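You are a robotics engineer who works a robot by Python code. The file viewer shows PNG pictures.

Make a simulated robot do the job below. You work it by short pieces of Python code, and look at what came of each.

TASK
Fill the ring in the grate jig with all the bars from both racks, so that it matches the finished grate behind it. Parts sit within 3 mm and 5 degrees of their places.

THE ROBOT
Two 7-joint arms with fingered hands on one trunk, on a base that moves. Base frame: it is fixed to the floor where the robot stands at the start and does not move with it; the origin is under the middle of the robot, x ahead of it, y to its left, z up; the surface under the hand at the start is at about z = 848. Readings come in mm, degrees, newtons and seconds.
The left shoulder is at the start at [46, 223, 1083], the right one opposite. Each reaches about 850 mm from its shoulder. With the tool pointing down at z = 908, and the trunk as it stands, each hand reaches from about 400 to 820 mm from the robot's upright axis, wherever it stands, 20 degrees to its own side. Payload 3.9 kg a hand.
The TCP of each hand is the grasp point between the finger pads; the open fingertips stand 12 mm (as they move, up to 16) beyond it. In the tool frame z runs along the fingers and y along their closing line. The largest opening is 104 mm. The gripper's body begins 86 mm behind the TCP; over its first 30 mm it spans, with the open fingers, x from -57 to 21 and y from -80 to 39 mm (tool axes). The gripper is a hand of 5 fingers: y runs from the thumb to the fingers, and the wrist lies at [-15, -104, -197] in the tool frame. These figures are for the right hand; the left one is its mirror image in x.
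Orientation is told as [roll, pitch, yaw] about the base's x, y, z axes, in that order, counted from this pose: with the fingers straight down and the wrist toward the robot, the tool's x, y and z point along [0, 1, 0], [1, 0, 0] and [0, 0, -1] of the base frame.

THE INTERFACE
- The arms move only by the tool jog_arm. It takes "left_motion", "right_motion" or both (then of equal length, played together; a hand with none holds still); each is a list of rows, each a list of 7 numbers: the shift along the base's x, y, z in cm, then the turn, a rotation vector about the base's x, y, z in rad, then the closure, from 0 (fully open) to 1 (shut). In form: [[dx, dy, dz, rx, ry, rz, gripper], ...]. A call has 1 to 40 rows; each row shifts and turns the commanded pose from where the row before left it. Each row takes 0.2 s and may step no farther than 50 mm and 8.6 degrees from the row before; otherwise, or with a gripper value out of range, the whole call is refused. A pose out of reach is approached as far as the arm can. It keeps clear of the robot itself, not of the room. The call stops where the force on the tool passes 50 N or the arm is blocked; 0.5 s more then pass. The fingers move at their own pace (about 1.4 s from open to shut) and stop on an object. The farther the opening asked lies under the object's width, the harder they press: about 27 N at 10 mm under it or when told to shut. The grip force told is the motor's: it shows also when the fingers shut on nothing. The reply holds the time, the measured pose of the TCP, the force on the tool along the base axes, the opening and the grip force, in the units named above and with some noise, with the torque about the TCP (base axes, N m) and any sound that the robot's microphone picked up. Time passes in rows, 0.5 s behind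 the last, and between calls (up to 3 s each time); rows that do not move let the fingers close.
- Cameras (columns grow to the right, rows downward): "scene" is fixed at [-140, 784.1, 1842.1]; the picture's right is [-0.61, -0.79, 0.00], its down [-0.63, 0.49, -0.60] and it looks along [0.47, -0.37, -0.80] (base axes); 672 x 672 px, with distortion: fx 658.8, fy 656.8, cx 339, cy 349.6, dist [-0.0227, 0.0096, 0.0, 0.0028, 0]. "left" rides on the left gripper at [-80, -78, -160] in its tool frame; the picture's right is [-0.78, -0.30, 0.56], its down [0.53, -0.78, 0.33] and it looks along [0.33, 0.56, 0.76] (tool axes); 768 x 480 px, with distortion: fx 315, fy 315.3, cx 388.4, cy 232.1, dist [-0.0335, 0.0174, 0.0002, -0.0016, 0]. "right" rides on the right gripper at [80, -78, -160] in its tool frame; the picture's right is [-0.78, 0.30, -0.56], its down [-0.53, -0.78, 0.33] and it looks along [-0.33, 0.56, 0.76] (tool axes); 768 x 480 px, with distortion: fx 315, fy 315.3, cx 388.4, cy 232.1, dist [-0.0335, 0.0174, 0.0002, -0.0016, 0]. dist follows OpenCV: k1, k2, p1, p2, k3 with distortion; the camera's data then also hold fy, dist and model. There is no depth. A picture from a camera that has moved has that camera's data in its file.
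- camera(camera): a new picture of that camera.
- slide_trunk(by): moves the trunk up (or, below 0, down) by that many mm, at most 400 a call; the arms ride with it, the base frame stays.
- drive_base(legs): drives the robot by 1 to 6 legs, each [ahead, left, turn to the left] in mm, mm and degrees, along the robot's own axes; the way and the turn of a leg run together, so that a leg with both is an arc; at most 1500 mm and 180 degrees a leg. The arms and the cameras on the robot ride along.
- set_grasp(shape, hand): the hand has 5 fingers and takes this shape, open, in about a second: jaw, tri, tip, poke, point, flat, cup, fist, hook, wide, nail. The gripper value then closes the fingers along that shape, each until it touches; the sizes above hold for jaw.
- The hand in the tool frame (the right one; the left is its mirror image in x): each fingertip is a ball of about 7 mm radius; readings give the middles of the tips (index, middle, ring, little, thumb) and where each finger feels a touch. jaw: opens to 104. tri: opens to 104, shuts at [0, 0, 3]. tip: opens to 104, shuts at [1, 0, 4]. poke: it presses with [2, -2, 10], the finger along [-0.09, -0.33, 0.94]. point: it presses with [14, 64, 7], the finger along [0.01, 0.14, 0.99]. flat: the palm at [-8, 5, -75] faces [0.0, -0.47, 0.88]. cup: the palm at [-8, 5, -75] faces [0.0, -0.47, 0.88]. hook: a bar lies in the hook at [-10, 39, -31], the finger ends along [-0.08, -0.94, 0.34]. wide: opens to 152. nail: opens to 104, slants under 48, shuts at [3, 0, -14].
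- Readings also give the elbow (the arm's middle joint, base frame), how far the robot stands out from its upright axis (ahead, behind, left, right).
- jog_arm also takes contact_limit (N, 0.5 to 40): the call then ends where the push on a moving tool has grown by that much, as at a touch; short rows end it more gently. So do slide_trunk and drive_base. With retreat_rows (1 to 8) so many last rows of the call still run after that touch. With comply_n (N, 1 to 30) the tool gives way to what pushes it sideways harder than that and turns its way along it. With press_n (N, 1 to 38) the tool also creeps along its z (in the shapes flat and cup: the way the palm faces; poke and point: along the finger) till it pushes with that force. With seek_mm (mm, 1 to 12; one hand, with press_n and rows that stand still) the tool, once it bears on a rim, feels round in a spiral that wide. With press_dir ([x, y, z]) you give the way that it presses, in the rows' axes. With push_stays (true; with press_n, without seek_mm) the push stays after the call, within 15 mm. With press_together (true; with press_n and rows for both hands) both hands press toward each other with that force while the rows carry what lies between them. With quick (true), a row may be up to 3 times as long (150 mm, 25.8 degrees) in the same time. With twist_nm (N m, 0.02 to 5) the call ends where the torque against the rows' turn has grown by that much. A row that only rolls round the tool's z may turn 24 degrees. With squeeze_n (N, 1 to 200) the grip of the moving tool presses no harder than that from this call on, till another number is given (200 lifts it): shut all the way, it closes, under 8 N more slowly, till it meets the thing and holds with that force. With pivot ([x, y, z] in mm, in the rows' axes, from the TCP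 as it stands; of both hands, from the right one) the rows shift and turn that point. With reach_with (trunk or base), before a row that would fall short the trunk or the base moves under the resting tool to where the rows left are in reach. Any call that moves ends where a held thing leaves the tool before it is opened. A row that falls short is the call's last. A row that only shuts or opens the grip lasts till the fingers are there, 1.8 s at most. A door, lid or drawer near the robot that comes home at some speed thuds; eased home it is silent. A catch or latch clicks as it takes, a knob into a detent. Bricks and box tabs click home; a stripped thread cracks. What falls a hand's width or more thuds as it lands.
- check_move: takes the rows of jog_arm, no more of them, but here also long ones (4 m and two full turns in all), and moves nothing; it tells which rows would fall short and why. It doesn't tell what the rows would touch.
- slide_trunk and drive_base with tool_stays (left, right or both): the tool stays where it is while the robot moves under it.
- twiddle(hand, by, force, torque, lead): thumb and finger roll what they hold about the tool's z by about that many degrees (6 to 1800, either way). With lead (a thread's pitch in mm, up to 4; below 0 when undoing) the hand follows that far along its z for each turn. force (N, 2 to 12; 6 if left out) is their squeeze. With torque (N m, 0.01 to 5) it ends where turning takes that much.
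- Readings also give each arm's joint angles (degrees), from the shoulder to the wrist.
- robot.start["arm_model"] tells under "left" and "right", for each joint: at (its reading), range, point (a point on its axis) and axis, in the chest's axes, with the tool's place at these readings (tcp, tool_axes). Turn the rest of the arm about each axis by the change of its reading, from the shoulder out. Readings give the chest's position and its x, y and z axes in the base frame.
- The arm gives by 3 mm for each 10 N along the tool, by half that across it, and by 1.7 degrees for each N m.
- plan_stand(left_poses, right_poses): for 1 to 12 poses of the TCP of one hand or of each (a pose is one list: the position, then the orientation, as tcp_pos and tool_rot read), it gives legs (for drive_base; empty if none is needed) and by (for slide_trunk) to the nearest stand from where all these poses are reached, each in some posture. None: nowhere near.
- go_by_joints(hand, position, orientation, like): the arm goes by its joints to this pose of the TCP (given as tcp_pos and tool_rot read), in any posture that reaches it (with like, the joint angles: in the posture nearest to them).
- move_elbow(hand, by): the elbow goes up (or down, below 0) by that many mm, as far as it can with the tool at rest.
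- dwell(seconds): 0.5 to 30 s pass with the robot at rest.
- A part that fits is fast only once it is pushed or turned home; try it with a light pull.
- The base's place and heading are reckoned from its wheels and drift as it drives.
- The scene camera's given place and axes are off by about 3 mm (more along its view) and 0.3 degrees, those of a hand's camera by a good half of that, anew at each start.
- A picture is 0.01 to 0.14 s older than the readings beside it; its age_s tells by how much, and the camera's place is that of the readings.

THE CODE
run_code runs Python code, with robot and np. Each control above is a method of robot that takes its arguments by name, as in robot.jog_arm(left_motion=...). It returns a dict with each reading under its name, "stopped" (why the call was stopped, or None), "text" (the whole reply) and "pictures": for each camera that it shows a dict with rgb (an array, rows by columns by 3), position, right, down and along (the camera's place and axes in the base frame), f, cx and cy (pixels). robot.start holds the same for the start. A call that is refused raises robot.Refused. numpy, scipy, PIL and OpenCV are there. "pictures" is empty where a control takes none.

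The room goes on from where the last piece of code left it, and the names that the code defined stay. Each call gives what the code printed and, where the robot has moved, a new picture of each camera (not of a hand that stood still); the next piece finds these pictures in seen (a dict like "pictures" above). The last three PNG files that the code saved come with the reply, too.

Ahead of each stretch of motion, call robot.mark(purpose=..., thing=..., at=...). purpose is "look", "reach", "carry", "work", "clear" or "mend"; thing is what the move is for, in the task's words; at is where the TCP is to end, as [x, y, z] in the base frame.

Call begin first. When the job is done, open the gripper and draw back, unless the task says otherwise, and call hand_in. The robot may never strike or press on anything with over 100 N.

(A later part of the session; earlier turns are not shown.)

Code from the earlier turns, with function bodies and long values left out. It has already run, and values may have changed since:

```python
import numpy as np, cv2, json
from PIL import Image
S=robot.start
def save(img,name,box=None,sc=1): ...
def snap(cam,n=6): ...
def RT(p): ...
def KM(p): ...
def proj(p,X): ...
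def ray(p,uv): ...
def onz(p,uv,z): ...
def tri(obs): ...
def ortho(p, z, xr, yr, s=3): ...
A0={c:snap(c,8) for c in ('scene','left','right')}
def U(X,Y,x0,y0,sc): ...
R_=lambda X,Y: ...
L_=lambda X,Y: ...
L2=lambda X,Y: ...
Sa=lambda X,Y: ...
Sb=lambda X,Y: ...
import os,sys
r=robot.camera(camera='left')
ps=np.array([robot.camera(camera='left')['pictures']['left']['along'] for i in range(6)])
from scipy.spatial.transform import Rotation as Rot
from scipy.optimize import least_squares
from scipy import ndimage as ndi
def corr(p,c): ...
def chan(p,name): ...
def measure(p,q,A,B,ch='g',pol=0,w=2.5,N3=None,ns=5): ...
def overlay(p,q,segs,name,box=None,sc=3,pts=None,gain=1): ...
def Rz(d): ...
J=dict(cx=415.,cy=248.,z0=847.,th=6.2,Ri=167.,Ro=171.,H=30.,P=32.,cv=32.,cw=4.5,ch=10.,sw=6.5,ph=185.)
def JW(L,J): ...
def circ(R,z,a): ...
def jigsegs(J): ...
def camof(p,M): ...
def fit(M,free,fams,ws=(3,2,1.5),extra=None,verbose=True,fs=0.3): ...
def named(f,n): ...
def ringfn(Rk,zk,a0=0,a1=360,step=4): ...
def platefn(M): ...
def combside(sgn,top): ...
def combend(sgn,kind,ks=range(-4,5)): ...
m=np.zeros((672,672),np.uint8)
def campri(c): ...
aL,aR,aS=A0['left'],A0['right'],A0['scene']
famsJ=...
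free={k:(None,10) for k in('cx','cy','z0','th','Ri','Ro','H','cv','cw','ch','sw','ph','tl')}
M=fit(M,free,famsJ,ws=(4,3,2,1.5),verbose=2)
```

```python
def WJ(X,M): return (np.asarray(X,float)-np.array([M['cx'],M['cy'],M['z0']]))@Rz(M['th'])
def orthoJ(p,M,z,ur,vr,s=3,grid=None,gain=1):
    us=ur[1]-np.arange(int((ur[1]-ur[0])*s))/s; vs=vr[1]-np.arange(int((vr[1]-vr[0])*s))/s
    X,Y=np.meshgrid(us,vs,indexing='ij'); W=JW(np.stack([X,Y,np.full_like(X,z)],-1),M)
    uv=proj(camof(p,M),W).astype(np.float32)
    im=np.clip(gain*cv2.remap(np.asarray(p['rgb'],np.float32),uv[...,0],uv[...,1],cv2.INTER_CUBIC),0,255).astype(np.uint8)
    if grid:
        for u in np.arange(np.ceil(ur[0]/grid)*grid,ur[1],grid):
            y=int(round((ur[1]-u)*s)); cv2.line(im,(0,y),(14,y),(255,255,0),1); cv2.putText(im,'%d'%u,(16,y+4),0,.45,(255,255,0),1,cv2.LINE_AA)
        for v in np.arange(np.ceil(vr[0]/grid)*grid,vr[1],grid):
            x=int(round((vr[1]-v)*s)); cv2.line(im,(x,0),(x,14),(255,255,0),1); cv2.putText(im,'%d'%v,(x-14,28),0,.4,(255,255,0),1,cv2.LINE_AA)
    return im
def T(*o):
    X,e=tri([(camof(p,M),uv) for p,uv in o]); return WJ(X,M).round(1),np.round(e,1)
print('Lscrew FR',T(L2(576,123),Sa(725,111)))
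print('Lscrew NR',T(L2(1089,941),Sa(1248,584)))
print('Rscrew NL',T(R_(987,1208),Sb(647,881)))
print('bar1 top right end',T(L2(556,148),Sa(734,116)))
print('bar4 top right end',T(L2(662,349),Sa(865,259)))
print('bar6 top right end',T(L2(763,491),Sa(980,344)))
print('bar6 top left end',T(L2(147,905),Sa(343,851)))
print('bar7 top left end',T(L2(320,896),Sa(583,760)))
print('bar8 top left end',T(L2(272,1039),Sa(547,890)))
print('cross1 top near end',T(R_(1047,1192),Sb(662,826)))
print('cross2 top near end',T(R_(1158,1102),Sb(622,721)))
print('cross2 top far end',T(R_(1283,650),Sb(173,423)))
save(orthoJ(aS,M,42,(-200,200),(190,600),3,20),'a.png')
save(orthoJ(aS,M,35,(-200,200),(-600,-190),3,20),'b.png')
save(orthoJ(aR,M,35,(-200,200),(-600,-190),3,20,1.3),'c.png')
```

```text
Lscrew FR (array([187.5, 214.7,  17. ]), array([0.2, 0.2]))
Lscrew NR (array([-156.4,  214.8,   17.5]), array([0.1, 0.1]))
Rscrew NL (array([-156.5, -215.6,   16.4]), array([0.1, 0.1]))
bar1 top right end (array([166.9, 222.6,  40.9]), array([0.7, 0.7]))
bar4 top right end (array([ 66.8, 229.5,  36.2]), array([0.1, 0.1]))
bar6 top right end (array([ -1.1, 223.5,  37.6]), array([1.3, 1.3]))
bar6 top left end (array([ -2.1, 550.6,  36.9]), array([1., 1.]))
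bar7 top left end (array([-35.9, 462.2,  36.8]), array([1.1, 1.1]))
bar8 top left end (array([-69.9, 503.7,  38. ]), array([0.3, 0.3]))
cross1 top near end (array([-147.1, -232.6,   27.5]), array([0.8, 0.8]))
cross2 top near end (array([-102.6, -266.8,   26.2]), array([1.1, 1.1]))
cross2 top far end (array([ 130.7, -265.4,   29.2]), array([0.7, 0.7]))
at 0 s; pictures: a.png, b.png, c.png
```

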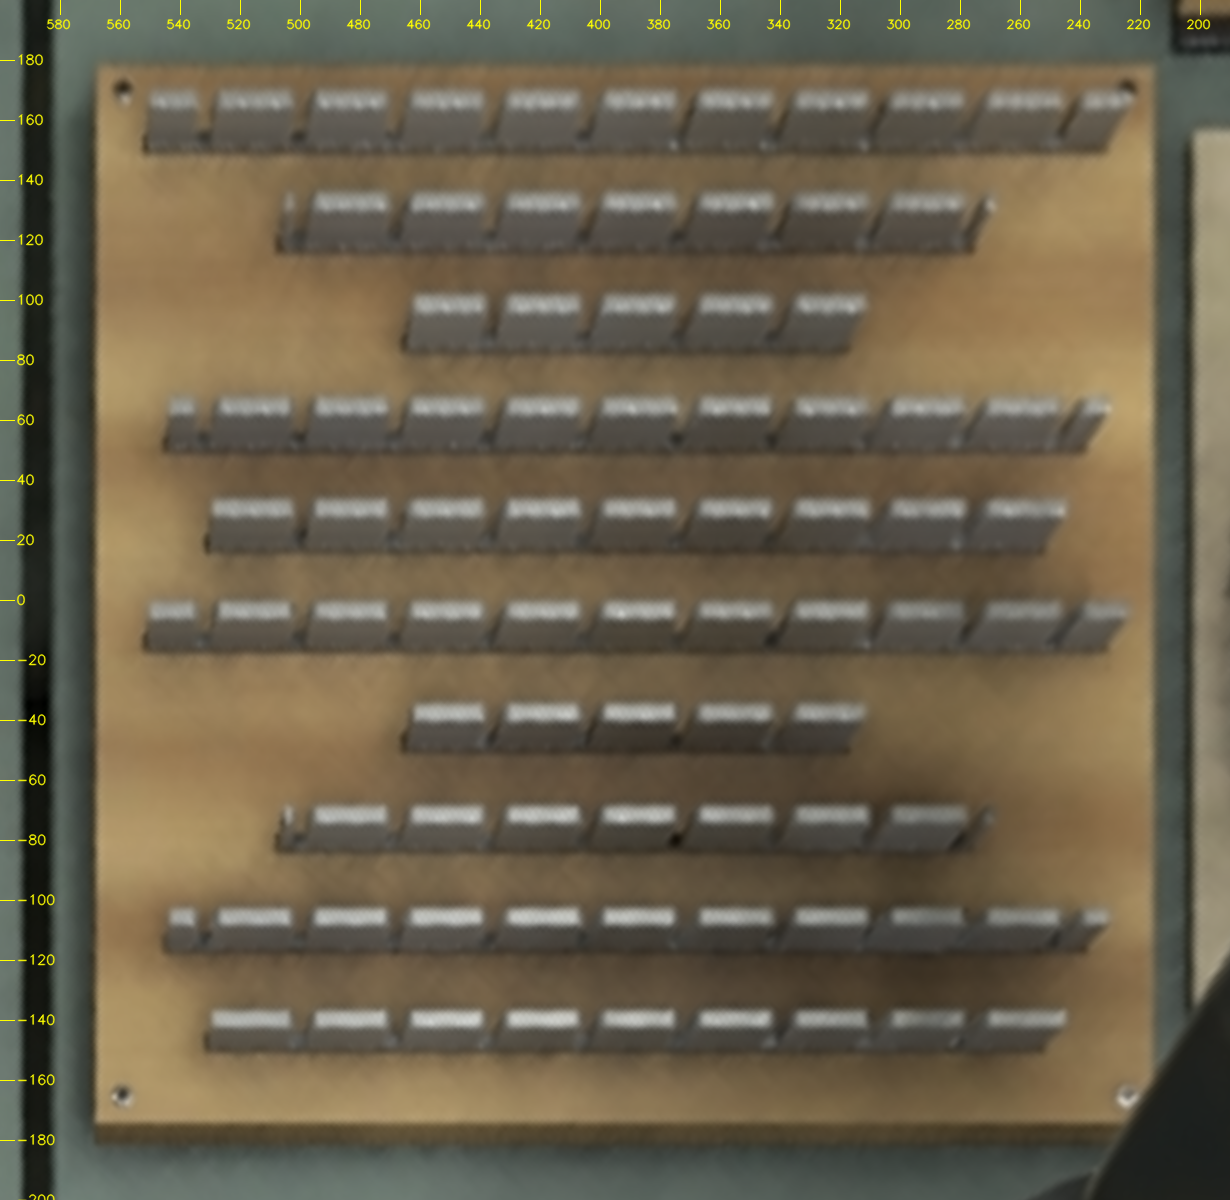

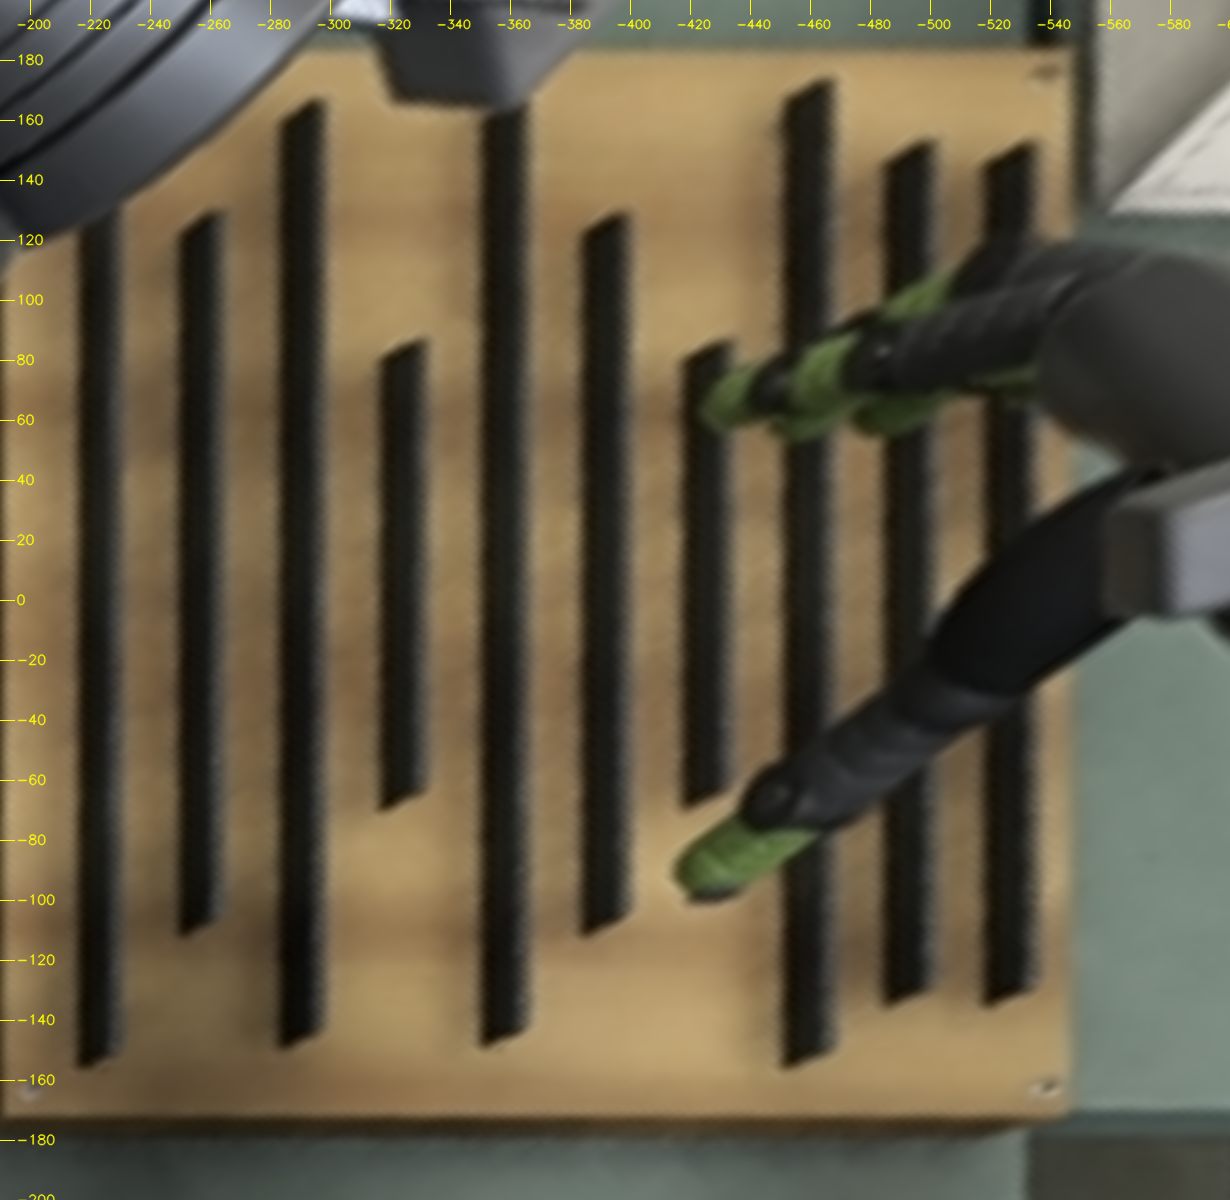

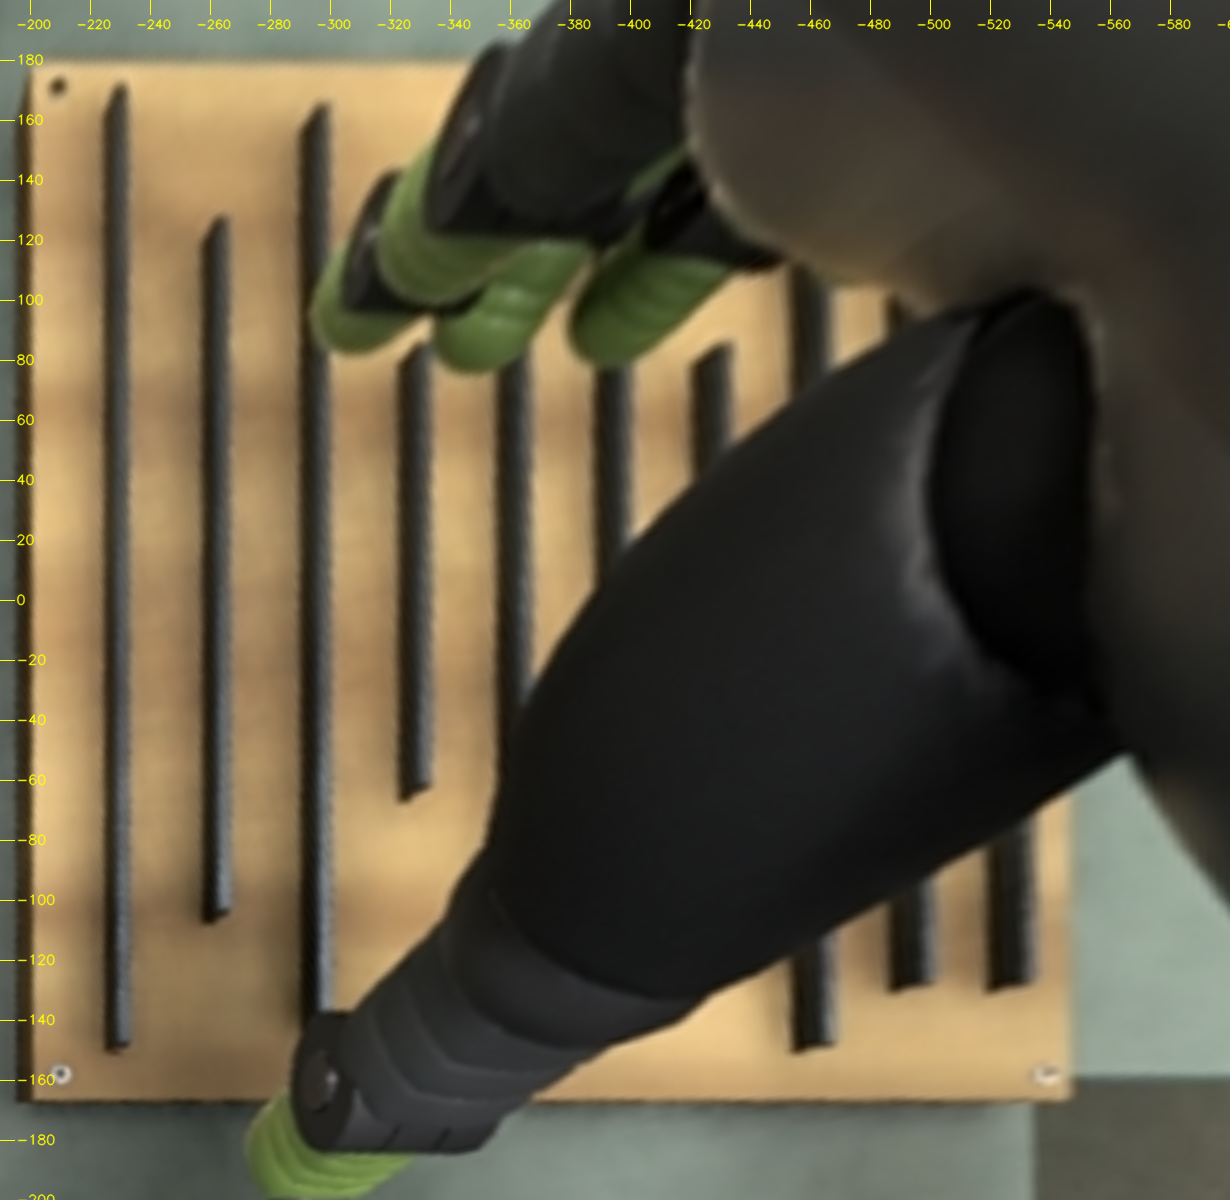

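```python
CL='ADEBCAEDBC'  # left rack, far to near
CR='ADBEBDEACC'  # right rack, left to right
OFF=dict(A=16,B=48,C=80,D=112,E=144)
M.update(Lu=15.5,Lv=387.,Lz=38.5,Lb=17.,t=5.,Ru=15.5,Rv=-387.,Rz=28.5,Rb=17.,tc=4.,LP=34.,RP=34.)
for c,l,l2 in zip('ABCDE',(163.5,157,142.5,118,75),(161.5,155,141,116.5,74)): M['l'+c]=l; M['c'+c]=l2
def teeth(h,P=32.):
    ns=[k*P+P/2 for k in range(-5,5) if abs(k*P+P/2)<h-4]
    e=[-h]+ns+[h]; return ns,[(e[i],e[i+1]) for i in range(len(e)-1)]
def LUi(M,i): return M['Lu']+(4.5-i)*M['LP']+M.get(f'Lu{i}',0)
def RVj(M,j): return M['Rv']+(4.5-j)*M['RP']+M.get(f'Rv{j}',0)
def Lrsegs(M,idx=range(10)):
    s=[]
    for i in idx:
        u=LUi(M,i);h=M['l'+CL[i]];t=M['t']/2;v=M['Lv']+M.get(f'Lv{i}',0)
        for a,b in teeth(h)[1]:
            a=a+(4 if a>-h else 0);b=b-(4 if b<h else 0)
            s.append(JW([[u-t,v+a,M['Lz']],[u+t,v+a,M['Lz']],[u+t,v+b,M['Lz']],[u-t,v+b,M['Lz']],[u-t,v+a,M['Lz']]],M))
        s.append(JW(np.linspace([u-t,v-h,M['Lb']],[u-t,v+h,M['Lb']],8),M))
    return s
def Rrsegs(M,idx=range(10)):
    s=[]
    for j in idx:
        v=RVj(M,j);h=M['c'+CR[j]];t=M['tc']/2;u=M['Ru']+M.get(f'Ru{j}',0)
        for vv,z in((v-t,M['Rz']),(v+t,M['Rz']),(v+t,M['Rb'])): s.append(JW(np.linspace([u-h,vv,z],[u+h,vv,z],8),M))
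        for sg in(-1,1): s.append(JW([[u+sg*h,v-t,M['Rz']],[u+sg*h,v+t,M['Rz']],[u+sg*h,v+t,M['Rb']]],M))
    return s
overlay(aS,camof(aS,M),Lrsegs(M),'a.png',(50,310,380,630),4)
overlay(aR,camof(aR,M),Rrsegs(M),'b.png',(260,130,520,430),4,gain=1.4)
th=M['th']
Lp=[list(JW([LUi(M,i),387,32],M))+[0,0,th] for i in(0,5,9)]+[list(JW([u,0,25],M))+[0,0,th] for u in(-144,0,144)]
print('left',np.round(Lp),robot.plan_stand(left_poses=Lp)['text'])
for yaw in(90,-90):
    Rp=[list(JW([15.5,RVj(M,j),24],M))+[0,0,th+yaw] for j in(0,5,9)]+[list(JW([0,v,30],M))+[0,0,th+yaw] for v in(-144,0,144)]
    print('right',np.round(Rp),robot.plan_stand(right_poses=Rp)['text'])
    print('both',robot.plan_stand(left_poses=Lp,right_poses=Rp)['text'])
```

```text
left [[537. 651. 878.   0.   0.   6.]
 [368. 632. 878.   0.   0.   6.]
 [233. 617. 878.   0.   0.   6.]
 [270. 231. 871.   0.   0.   6.]
 [413. 247. 871.   0.   0.   6.]
 [556. 263. 871.   0.   0.   6.]] legs: [[0.0, 150.0, 0.0]]
by: 100.0
right [[ 454.   16.  870.    0.    0.   96.]
 [ 473. -152.  870.    0.    0.   96.]
 [ 488. -288.  870.    0.    0.   96.]
 [ 429.  104.  876.    0.    0.   96.]
 [ 413.  247.  876.    0.    0.   96.]
 [ 397.  390.  876.    0.    0.   96.]] legs: [[150.0, 75.0, 0.0]]
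by: 0.0
both legs: [[75.0, 150.0, 0.0], [0.0, 0.0, 30.0]]
by: 100.0
right [[ 454.   16.  870.    0.    0.  -84.]
 [ 473. -152.  870.    0.    0.  -84.]
 [ 488. -288.  870.    0.    0.  -84.]
 [ 429.  104.  876.    0.    0.  -84.]
 [ 413.  247.  876.    0.    0.  -84.]
 [ 397.  390.  876.    0.    0.  -84.]] legs: [[75.0, 300.0, 0.0]]
by: 0.0
both legs: [[0.0, 225.0, 0.0], [0.0, 0.0, 30.0]]
by: 0.0
at 0 s; pictures: scene, a.png, b.png
```

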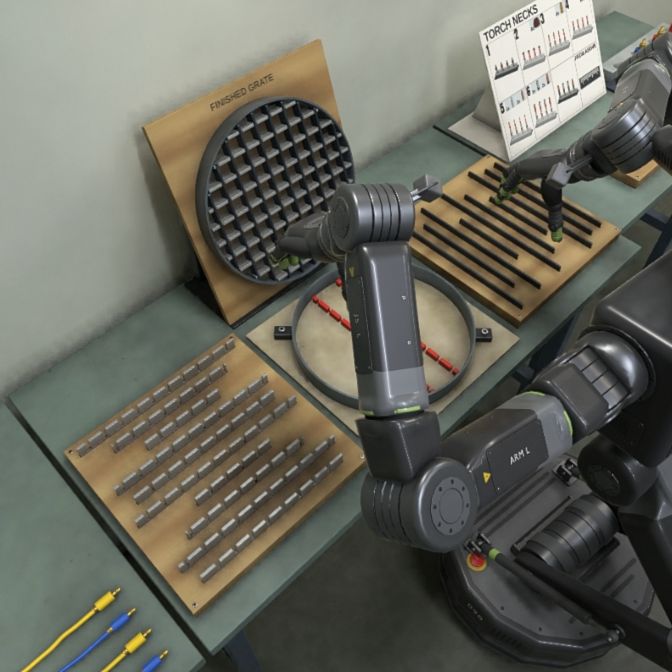

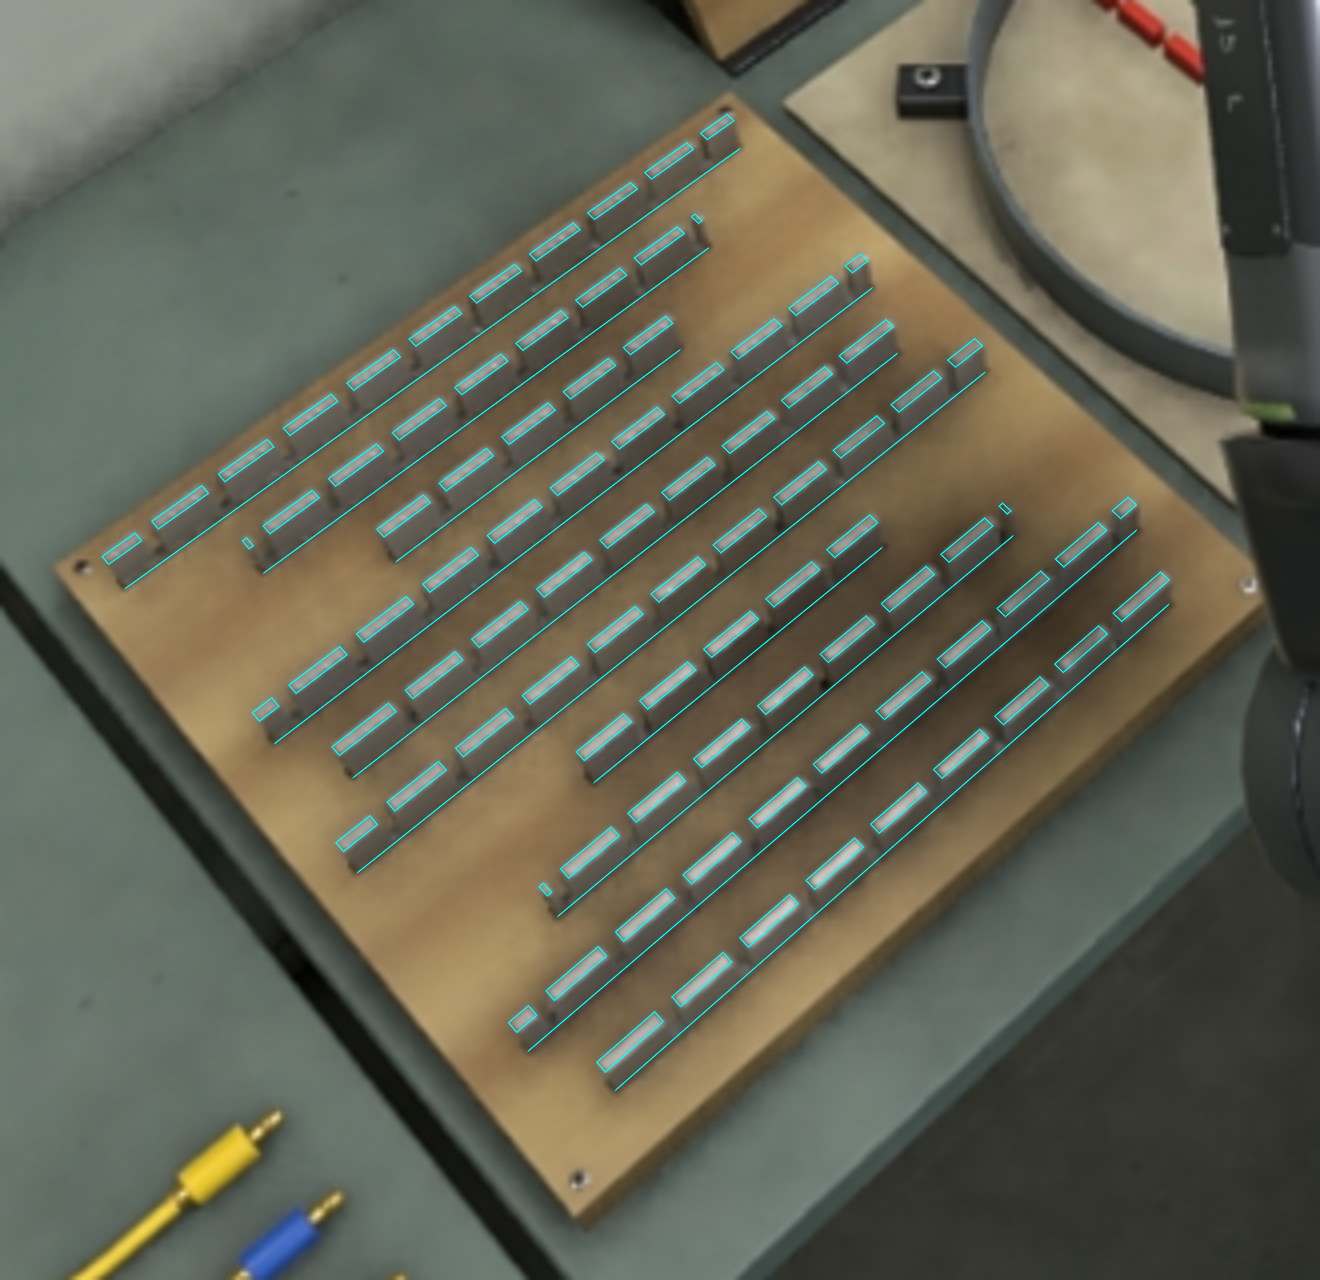

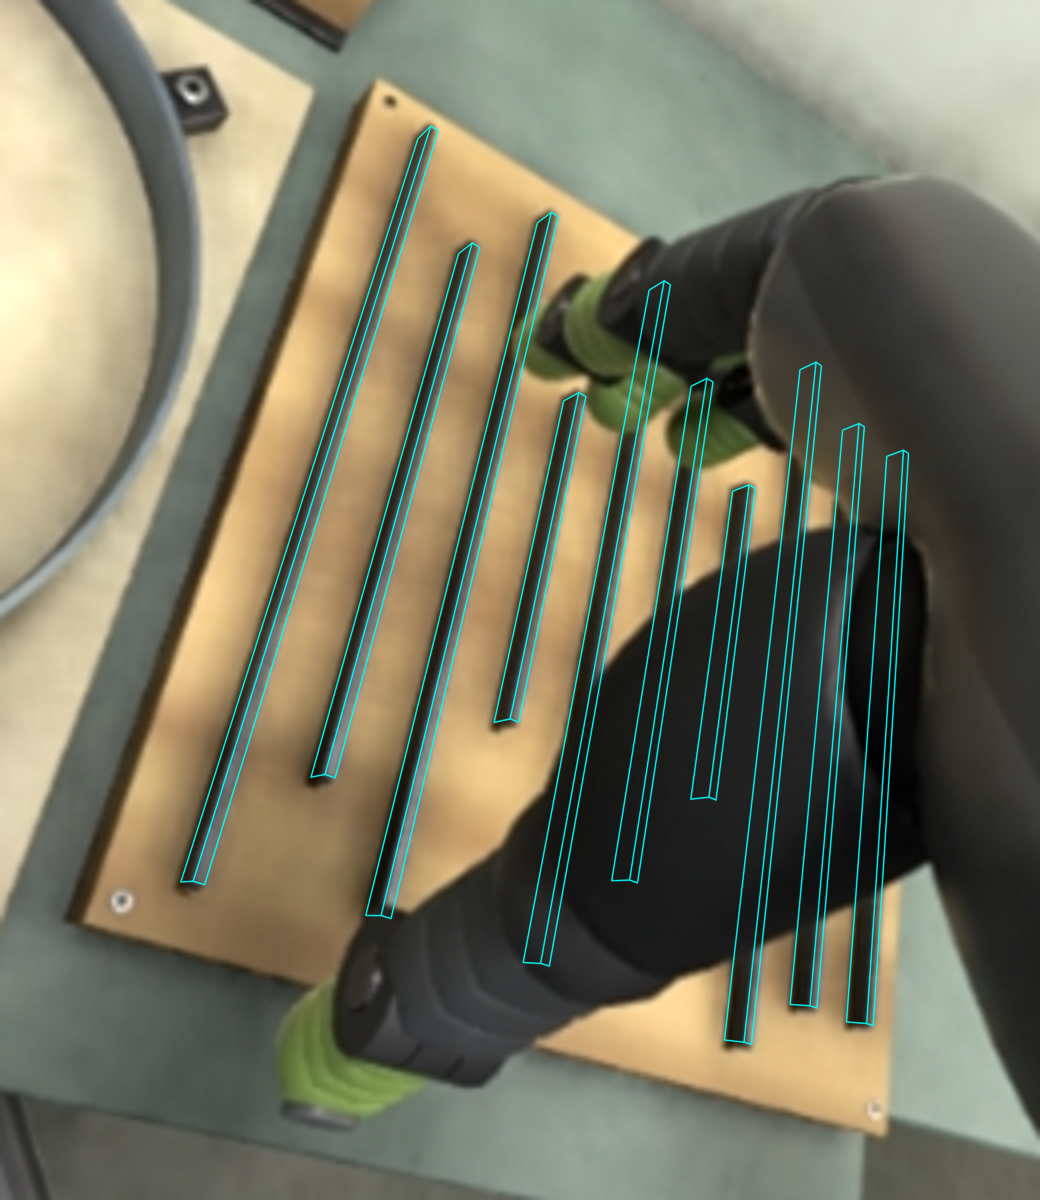

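```python
AM=S['arm_model']
R0=np.array([[0,1,0],[1,0,0],[0,0,-1.]]).T
def toolR(rpy): return Rot.from_euler('xyz',rpy,degrees=True).as_matrix()@R0
def rodr(a,t):
    K=np.array([[0,-a[2],a[1]],[a[2],0,-a[0]],[-a[1],a[0],0]]);return np.eye(3)+np.sin(t)*K+(1-np.cos(t))*K@K
AMn={h:{k:np.array(v,float) for k,v in AM[h].items()} for h in AM}
for h in AMn: AMn[h]['axis']/=np.linalg.norm(AMn[h]['axis'],axis=1)[:,None]
def fk(h,q):
    m=AMn[h];R=np.eye(3);t=np.zeros(3);ax=[];pt=[]
    for i in range(7):
        a=m['axis'][i];p=m['point'][i];ax.append(R@a);pt.append(R@p+t)
        Ri=rodr(a,np.radians(q[i]-m['at'][i])); t=R@(p-Ri@p)+t; R=R@Ri
    return R@m['tcp']+t,R@m['tool_axes'].T,np.array(ax),np.array(pt)
def ik(h,p,Rt,q0,it=60):
    m=AMn[h];lo,hi=m['range'].T;q=np.array(q0,float)
    for k in range(it):
        x,R,ax,pt=fk(h,q); e=np.r_[(p-x)/200,Rot.from_matrix(Rt@R.T).as_rotvec()]
        Jm=np.r_[np.cross(ax,x-pt).T/200,ax.T]
        Ji=Jm.T@np.linalg.inv(Jm@Jm.T+1e-3*np.eye(6))
        g=np.exp(-(q-lo)/12)-np.exp(-(hi-q)/12)
        dq=Ji@e+(np.eye(7)-Ji@Jm)@g*(0.25 if k<it-8 else 0)
        dq*=min(1,0.3/(np.abs(dq).max()+1e-9))
        q=np.clip(q+np.degrees(dq),lo,hi)
    x,R,ax,pt=fk(h,q)
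    return q,np.linalg.norm(p-x)+200*np.linalg.norm(Rot.from_matrix(Rt@R.T).as_rotvec()),np.minimum(q-lo,hi-q),pt
CP=np.array(S['chest position']);CA=np.array(S['chest axes']).T
def tochest(pose,st):
    Rb=Rz(st[2]);p=Rb.T@(np.array(pose[:3])-[st[0],st[1],st[3]]);R=Rb.T@toolR(pose[3:])
    return CA.T@(p-CP),CA.T@R
Rp=[list(JW([15.5,RVj(M,j),24],M))+[0,0,th+90] for j in(0,9)]+[list(JW([0,v,30],M))+[0,0,th+90] for v in(-144,0,144)]
def test(h,poses,st,q0,pr=False):
    out=[]
    for P in poses:
        q,e,mg,pt=ik(h,*tochest(P,st),q0)
        out.append(-round(e) if e>3 else round(mg.min()))
        if pr: print(np.round(P),q.round(),round(e,1),'elbow',(Rz(st[2])@(CA@pt[3]+CP)+[st[0],st[1],st[3]]).round())
    return out
qL=S['left_joint angles'];qR=S['right_joint angles']
for st in[(0,0,0,0),(0,150,0,0),(0,150,0,100),(0,150,0,180),(-50,200,6,100),(-50,200,6,180),(0,250,6,100),(0,200,20,100),(-100,200,6,100),(-100,250,6,180)]:
    print(st,test('left',Lp,st,qL),test('right',Rp,st,qR),test('right',Rp,st,[40,90,-40,90,-90,-70,0]))
```

```text
(0, 0, 0, 0) [44, 33, 27, -285, 6, 13] [49, 31, 38, 14, -251] [-22, -340, 1, -31, -289]
(0, 150, 0, 0) [33, 22, 5, -190, -13, -30] [42, 19, 39, 40, 15] [-174, -1049, -67, 2, -22]
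(0, 150, 0, 100) [55, 25, 9, -290, -90, -109] [47, 26, 42, 39, 15] [-157, -1026, -64, 0, -46]
(0, 150, 0, 180) [59, 33, 18, -390, -199, -210] [55, 30, 49, 37, 13] [-1269, -684, -58, -12, -63]
(-50, 200, 6, 100) [4, 29, 7, -293, -237, -303] [49, 9, 48, 51, 30] [-256, -451, -163, -41, -8]
(-50, 200, 6, 180) [-84, 36, 16, -394, -323, -379] [52, -23, 55, 50, 27] [-1356, -496, -123, -40, -23]
(0, 250, 6, 100) [10, 15, -51, -472, -314, -333] [46, 14, 36, 36, 40] [-444, -534, -257, -67, 1]
(0, 200, 20, 100) [-42, 15, 8, -458, -359, -425] [33, 25, 25, 27, 42] [-490, -643, -608, -103, 0]
(-100, 200, 6, 100) [-44, 38, 14, -265, -257, -356] [44, -42, 51, 48, 26] [-210, -540, -153, -51, -20]
(-100, 250, 6, 180) [-161, 40, 16, -438, -408, -482] [46, -85, 53, 53, 32] [-178, -667, -152, -65, -32]
at 0 s; pictures: none, as the robot has not moved
```

```python
rng=np.random.default_rng(0)
def branches(h,P,st,n=25):
    lo,hi=AMn[h]['range'].T;sol=[]
    for i in range(n):
        q,e,mg,pt=ik(h,*tochest(P,st),rng.uniform(lo,hi),80)
        if e<3 and not any(np.abs(q-s[0]).max()<15 for s in sol): sol.append((q,mg.min(),(Rz(st[2])@(CA@pt[3]+CP)+[st[0],st[1],st[3]])))
    return sorted(sol,key=lambda s:-s[1])
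for st in[(0,0,0,0),(0,150,0,100)]:
    print(st)
    for P in Lp:
        print(' ',np.round(P[:3]),[(s[0].round().astype(int).tolist(),round(s[1]),s[2].round().astype(int).tolist()) for s in branches('left',P,st)[:3]])
import itertools
res=[]
for st in itertools.product((-150,-100,-50,0),(-50,0,50,100,150),(-20,-10,0,10),(0,100,180)):
    r=test('left',[Lp[i] for i in(0,2,3,5)],st,qL); res.append((min(r),st,r))
for r in sorted(res,reverse=True)[:15]: print(r)
```

```text
(0, 0, 0, 0)
  [537. 651. 878.] [([58, 65, -22, 55, 70, -70, -18], 45, [170, 518, 1007]), ([101, 22, 98, 55, 118, 74, 103], 41, [341, 366, 1100]), ([108, 24, 109, 55, -75, -67, -80], 38, [334, 373, 1133])]
  [368. 632. 878.] [([-23, 66, 54, 92, 76, -74, -11], 41, [-3, 530, 976]), ([111, 107, -101, 92, 92, -56, -9], 40, [-26, 544, 1062]), ([76, 107, -77, 92, 102, -45, -11], 40, [-23, 543, 1116])]
  [233. 617. 878.] [([132, 30, 100, 108, 97, 80, 46], 35, [272, 407, 1236]), ([131, 30, 100, 108, -82, -81, -134], 34, [275, 407, 1232]), ([-35, 47, 78, 108, 78, -87, -20], 28, [-91, 476, 924])]
  [270. 231. 871.] []
  [413. 247. 871.] [([66, 67, -59, 138, 48, -89, 71], 6, [175, 519, 1017]), ([105, 69, -102, 138, 51, -77, 81], 6, [179, 524, 1097]), ([-38, 122, 34, 138, 52, -60, 95], 6, [188, 495, 1202])]
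  [556. 263. 871.] [([81, 55, -72, 107, 52, -77, 58], 37, [241, 483, 1033]), ([105, 56, -103, 107, 59, -64, 67], 37, [244, 485, 1107]), ([99, 57, -95, 107, -123, 68, -116], 37, [243, 487, 1087])]
(0, 150, 0, 100)
  [537. 651. 878.] [([90, 76, -100, 86, 73, -38, 27], 47, [145, 686, 1167]), ([98, -3, 111, 86, -52, -65, -92], 20, [374, 376, 1181]), ([96, -4, 109, 86, 129, 67, 89], 19, [374, 373, 1172])]
  [368. 632. 878.] [([78, 103, -96, 119, 56, -34, 40], 25, [-6, 698, 1200]), ([18, 109, -49, 119, 43, -20, 66], 25, [42, 689, 1276]), ([-2, 32, 38, 119, 43, -89, -7], 25, [20, 557, 912])]
  [233. 617. 878.] [([78, 127, -108, 135, 50, -25, 36], 9, [-127, 648, 1237]), ([36, 124, -86, 135, -15, -15, 112], 9, [-34, 657, 1329]), ([-32, 24, 58, 135, 59, -80, -10], 9, [-131, 523, 952])]
  [270. 231. 871.] []
  [413. 247. 871.] [([68, 36, -84, 128, 27, -98, 92], 16, [287, 553, 1050]), ([87, 35, -105, 128, 35, -89, 106], 16, [320, 547, 1131]), ([97, 32, -116, 128, -142, 83, -66], 16, [333, 533, 1176])]
  [556. 263. 871.] [([66, 31, -69, 101, 30, -84, 69], 31, [297, 527, 1038]), ([94, 32, -107, 101, -135, 68, -90], 29, [334, 530, 1163]), ([41, 11, -32, 101, 5, -94, 38], 21, [238, 428, 923])]
(2, (-100, 50, -20, 180), [35, 36, 2, 50])
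(2, (-150, 150, -20, 100), [50, 21, 3, 2])
(1, (-150, 100, -10, 0), [6, 27, 2, 1])
(0, (-150, 100, -20, 100), [44, 30, 0, 5])
(-5, (-50, 0, -10, 180), [23, 36, 0, -5])
(-11, (0, 150, -20, 180), [45, 17, -11, -11])
(-14, (-100, 100, -10, 100), [53, 25, -14, 1])
(-15, (-150, 50, -20, 100), [19, 33, -15, 8])
(-18, (-50, 100, -20, 180), [49, 30, -18, 42])
(-18, (-100, 100, -20, 180), [53, 33, 3, -18])
(-19, (-150, 50, -10, 100), [-19, 35, 5, -10])
(-20, (-50, 150, -20, 180), [48, 21, 2, -20])
(-21, (-150, 150, -20, 0), [44, 17, -21, 9])
(-24, (0, -50, -10, 180), [10, 34, -24, 42])
(-25, (-100, 150, -10, 0), [44, 12, -25, 1])
at 0 s; pictures: none, as the robot has not moved
```

```python
def emu(pose,st):
    Rb=Rz(st[2]); return Rb.T@(np.array(pose[:3],float)-[st[0],st[1],st[3]]),Rb.T@toolR(pose[3:])
def chk(h,poses,st,cur=None,g=0.):
    cur=cur or S
    p=np.array(cur[h+'_tcp_pos']);R=toolR(cur[h+'_tool_rot']);rows=[]
    for P in poses:
        p2,R2=emu(P,st); rows.append(list((p2-p)/10)+list(Rot.from_matrix(R2@R.T).as_rotvec())+[g]);p,R=p2,R2
    return robot.check_move(**{h+'_motion':rows})
up=lambda P,d=70:[P[0],P[1],P[2]+d]+list(P[3:])
seqL=[up(Lp[2]),Lp[2],up(Lp[2]),up(Lp[3]),Lp[3],up(Lp[3]),up(Lp[0]),Lp[0],up(Lp[0]),up(Lp[5]),Lp[5],up(Lp[5]),up(Lp[3]),Lp[3]]
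r=chk('left',seqL,(-170,200,0,0));print(r)
for st in[(-170,200,0,0),(-170,200,0,100),(-150,250,0,0),(-150,150,-10,0),(-120,300,0,0)]:
    print(st)
    for P in [Lp[i] for i in(0,2,3,5)]:
        print(' ',np.round(P[:3]),[(s[0].round().astype(int).tolist(),round(s[1]),s[2].round().astype(int).tolist()) for s in branches('left',P,st,16)[:2]])
```

```text
{'stopped': None, 'text': 'left hand would fall short: row 4, 5, 6, 7, 13, 14 (row 4: the arm would meet the other arm; short by 69.0 mm and 0.0 degrees; another posture of the arm reaches the last pose; with reach_with the robot looks for a place from which the rows are in reach)\nleft fingertips at the last pose, as now bent (base frame): [[498.0, 31.0, 869.0], [497.0, 48.0, 868.0], [496.0, 65.0, 872.0], [492.0, 80.0, 891.0], [381.0, 25.0, 870.0]]', 'left hand would fall short': 'row 4, 5, 6, 7, 13, 14 (row 4: the arm would meet the other arm; short by 69.0 mm and 0.0 degrees; another posture of the arm reaches the last pose; with reach_with the robot looks for a place from which the rows are in reach)', 'left fingertips at the last pose, as now bent (base frame)': [[498.0, 31.0, 869.0], [497.0, 48.0, 868.0], [496.0, 65.0, 872.0], [492.0, 80.0, 891.0], [381.0, 25.0, 870.0]], 'pictures': {}}
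(-170, 200, 0, 0)
  [537. 651. 878.] [([91, 42, -76, 42, 76, -57, 7], 40, [130, 630, 1061]), ([92, 2, 79, 43, -54, -65, -42], 25, [201, 458, 1059])]
  [233. 617. 878.] [([-9, 70, 27, 127, 60, -78, 33], 17, [-136, 735, 981]), ([98, 97, -93, 127, -115, 60, -137], 17, [-145, 751, 1082])]
  [270. 231. 871.] [([116, 20, -112, 121, 61, -80, 113], 23, [176, 518, 1177]), ([115, 20, -110, 121, -119, 81, -67], 23, [177, 520, 1171])]
  [556. 263. 871.] [([94, 7, -87, 46, -122, 65, -128], 30, [203, 442, 1069]), ([88, 5, -70, 46, 44, -71, 47], 28, [201, 436, 1038])]
(-170, 200, 0, 100)
  [537. 651. 878.] [([89, 39, -99, 36, 95, -40, 4], 34, [139, 616, 1142]), ([69, 29, -21, 36, 37, -59, -7], 34, [139, 579, 1062])]
  [233. 617. 878.] [([87, 93, -102, 123, 46, -45, 56], 21, [-124, 752, 1179]), ([-3, 44, 20, 123, 41, -81, 16], 21, [-147, 657, 953])]
  [270. 231. 871.] [([99, 19, -115, 117, -136, 82, -64], 27, [192, 513, 1185]), ([85, 23, -100, 117, 37, -91, 104], 24, [177, 534, 1114])]
  [556. 263. 871.] [([87, 4, -93, 40, -123, 55, -125], 27, [199, 426, 1124]), ([84, 4, -84, 39, 49, -57, 52], 27, [196, 426, 1109])]
(-150, 250, 0, 0)
  [537. 651. 878.] [([74, 40, -43, 60, 49, -71, 14], 44, [140, 676, 997]), ([66, 26, -9, 60, 24, -81, 0], 34, [159, 616, 949])]
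  [233. 617. 878.] [([107, 95, -101, 136, 59, -65, 53], 8, [-115, 802, 1078]), ([15, 110, -21, 136, 58, -46, 68], 8, [-99, 784, 1191])]
  [270. 231. 871.] [([114, 11, -108, 118, 63, -85, 117], 26, [209, 516, 1171]), ([116, 10, -110, 118, -115, 83, -62], 26, [207, 513, 1181])]
  [556. 263. 871.] [([95, 2, -88, 48, -124, 68, -122], 25, [224, 468, 1070]), ([98, 2, -96, 48, 63, -65, 60], 25, [224, 467, 1087])]
(-150, 150, -10, 0)
  [537. 651. 878.] [([103, 66, -102, 55, 92, -49, 6], 45, [131, 625, 1095]), ([108, 16, 110, 55, 102, 57, 116], 37, [254, 416, 1134])]
  [233. 617. 878.] [([107, 122, -97, 126, 73, -59, 23], 18, [-170, 673, 1055]), ([52, 127, -69, 126, 78, -27, 35], 18, [-138, 653, 1218])]
  [270. 231. 871.] [([112, 43, -110, 138, 56, -90, 114], 6, [213, 524, 1143]), ([116, 42, -113, 138, -123, 88, -64], 6, [212, 521, 1157])]
  [556. 263. 871.] [([91, 35, -83, 75, -127, 72, -120], 37, [238, 483, 1058]), ([112, 31, -120, 75, 73, -55, 70], 27, [238, 468, 1149])]
(-120, 300, 0, 0)
  [537. 651. 878.] [([102, 50, -100, 76, 72, -54, 39], 47, [150, 763, 1100]), ([104, 50, -103, 76, -107, 53, -140], 32, [150, 762, 1106])]
  [233. 617. 878.] []
  [270. 231. 871.] [([115, 0, -107, 115, 67, -87, 123], 23, [240, 507, 1178]), ([120, -1, -110, 115, -110, 82, -55], 22, [231, 499, 1202])]
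  [556. 263. 871.] [([91, -2, -81, 52, 47, -75, 62], 21, [251, 495, 1053]), ([80, -6, -55, 52, 24, -82, 52], 17, [239, 473, 999])]
at 0 s; pictures: scene
```

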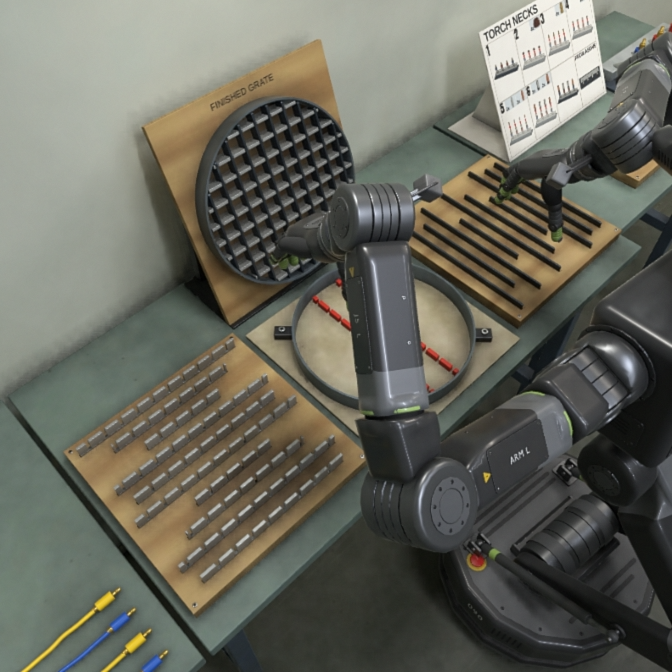

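```python
Sc=lambda X,Y:(A0['scene'],U(X,Y,130,30,4))
print('board foot L',T(L_(110,524),Sc(408,1192)))
print('board foot R',T(L_(728,20),R_(1175,482)))
print('board top L',T((aL,(245.5,26)),Sc(60,386)))
M.update(du=235.,dv=0.,dz=200.,da=20.,dH=36.)
def DW(L,M):
    a=np.radians(M['da']);L=np.asarray(L,float)
    e1=np.array([np.sin(a),0,np.cos(a)]);e2=np.array([0,1,0]);e3=np.array([-np.cos(a),0,np.sin(a)])
    return JW(np.array([M['du'],M['dv'],M['dz']])+L[...,:1]*e1+L[...,1:2]*e2+L[...,2:]*e3,M)
# hand-picked points on the front outer edge of the display ring
pp=[L_(150,374),L_(330,333),L_(480,195),L_(575,20),L_(0,340),R_(1050,314),R_(800,225),R_(650,90),R_(1250,265),Sc(305,660),Sc(380,435),Sc(640,265),Sc(800,338),Sc(895,560),Sc(560,1017),Sc(385,905)]
def r_(x):
    m=dict(M,du=x[0],dv=x[1],dz=x[2],da=x[3]);c=DW(circ(170.4,0,np.linspace(0,2*np.pi,3000)),m)
    return [np.linalg.norm(proj(camof(p,M),c)-uv,axis=1).min() for p,uv in pp]
s=least_squares(r_,[235,0,200,20],diff_step=1e-2,x_scale=[1,1,1,.3]);print(s.x,np.round(s.fun,1))
M.update(du=s.x[0],dv=s.x[1],dz=s.x[2],da=s.x[3])
print(WJ(DW(circ(170.4,0,np.radians([180,150,120,90,0])),M),M).round(1))
c=DW(circ(170.4,0,np.linspace(0,2*np.pi,100)),M);sg=[c[i:i+2] for i in range(99)]
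overlay(aS,camof(aS,M),sg,'a.png',(130,30,390,330),3)
overlay(aL,camof(aL,M),sg,'b.png',(230,0,650,230),3)
save(aS['rgb'],'c.png',(480,110,640,260),7)
```

```text
board foot L (array([222.2, 188.9,  -8.1]), array([0.6, 0.6]))
board foot R (array([ 217.7, -190.2,   -3.4]), array([0.8, 0.8]))
board top L (array([365.1, 188.3, 373.8]), array([1.4, 1.4]))
[256.15893873  -1.05120378 190.77726155  19.93912004] [0.4 1.9 0.4 1.1 0.4 1.4 0.9 0.7 0.5 0.5 0.9 0.7 0.9 1.8 0.2 2.9]
[[198.   -1.1  30.6]
 [205.8  84.1  52.1]
 [227.1 146.5 110.7]
 [256.2 169.3 190.8]
 [314.3  -1.1 351. ]]
at 0 s; pictures: a.png, b.png, c.png
```

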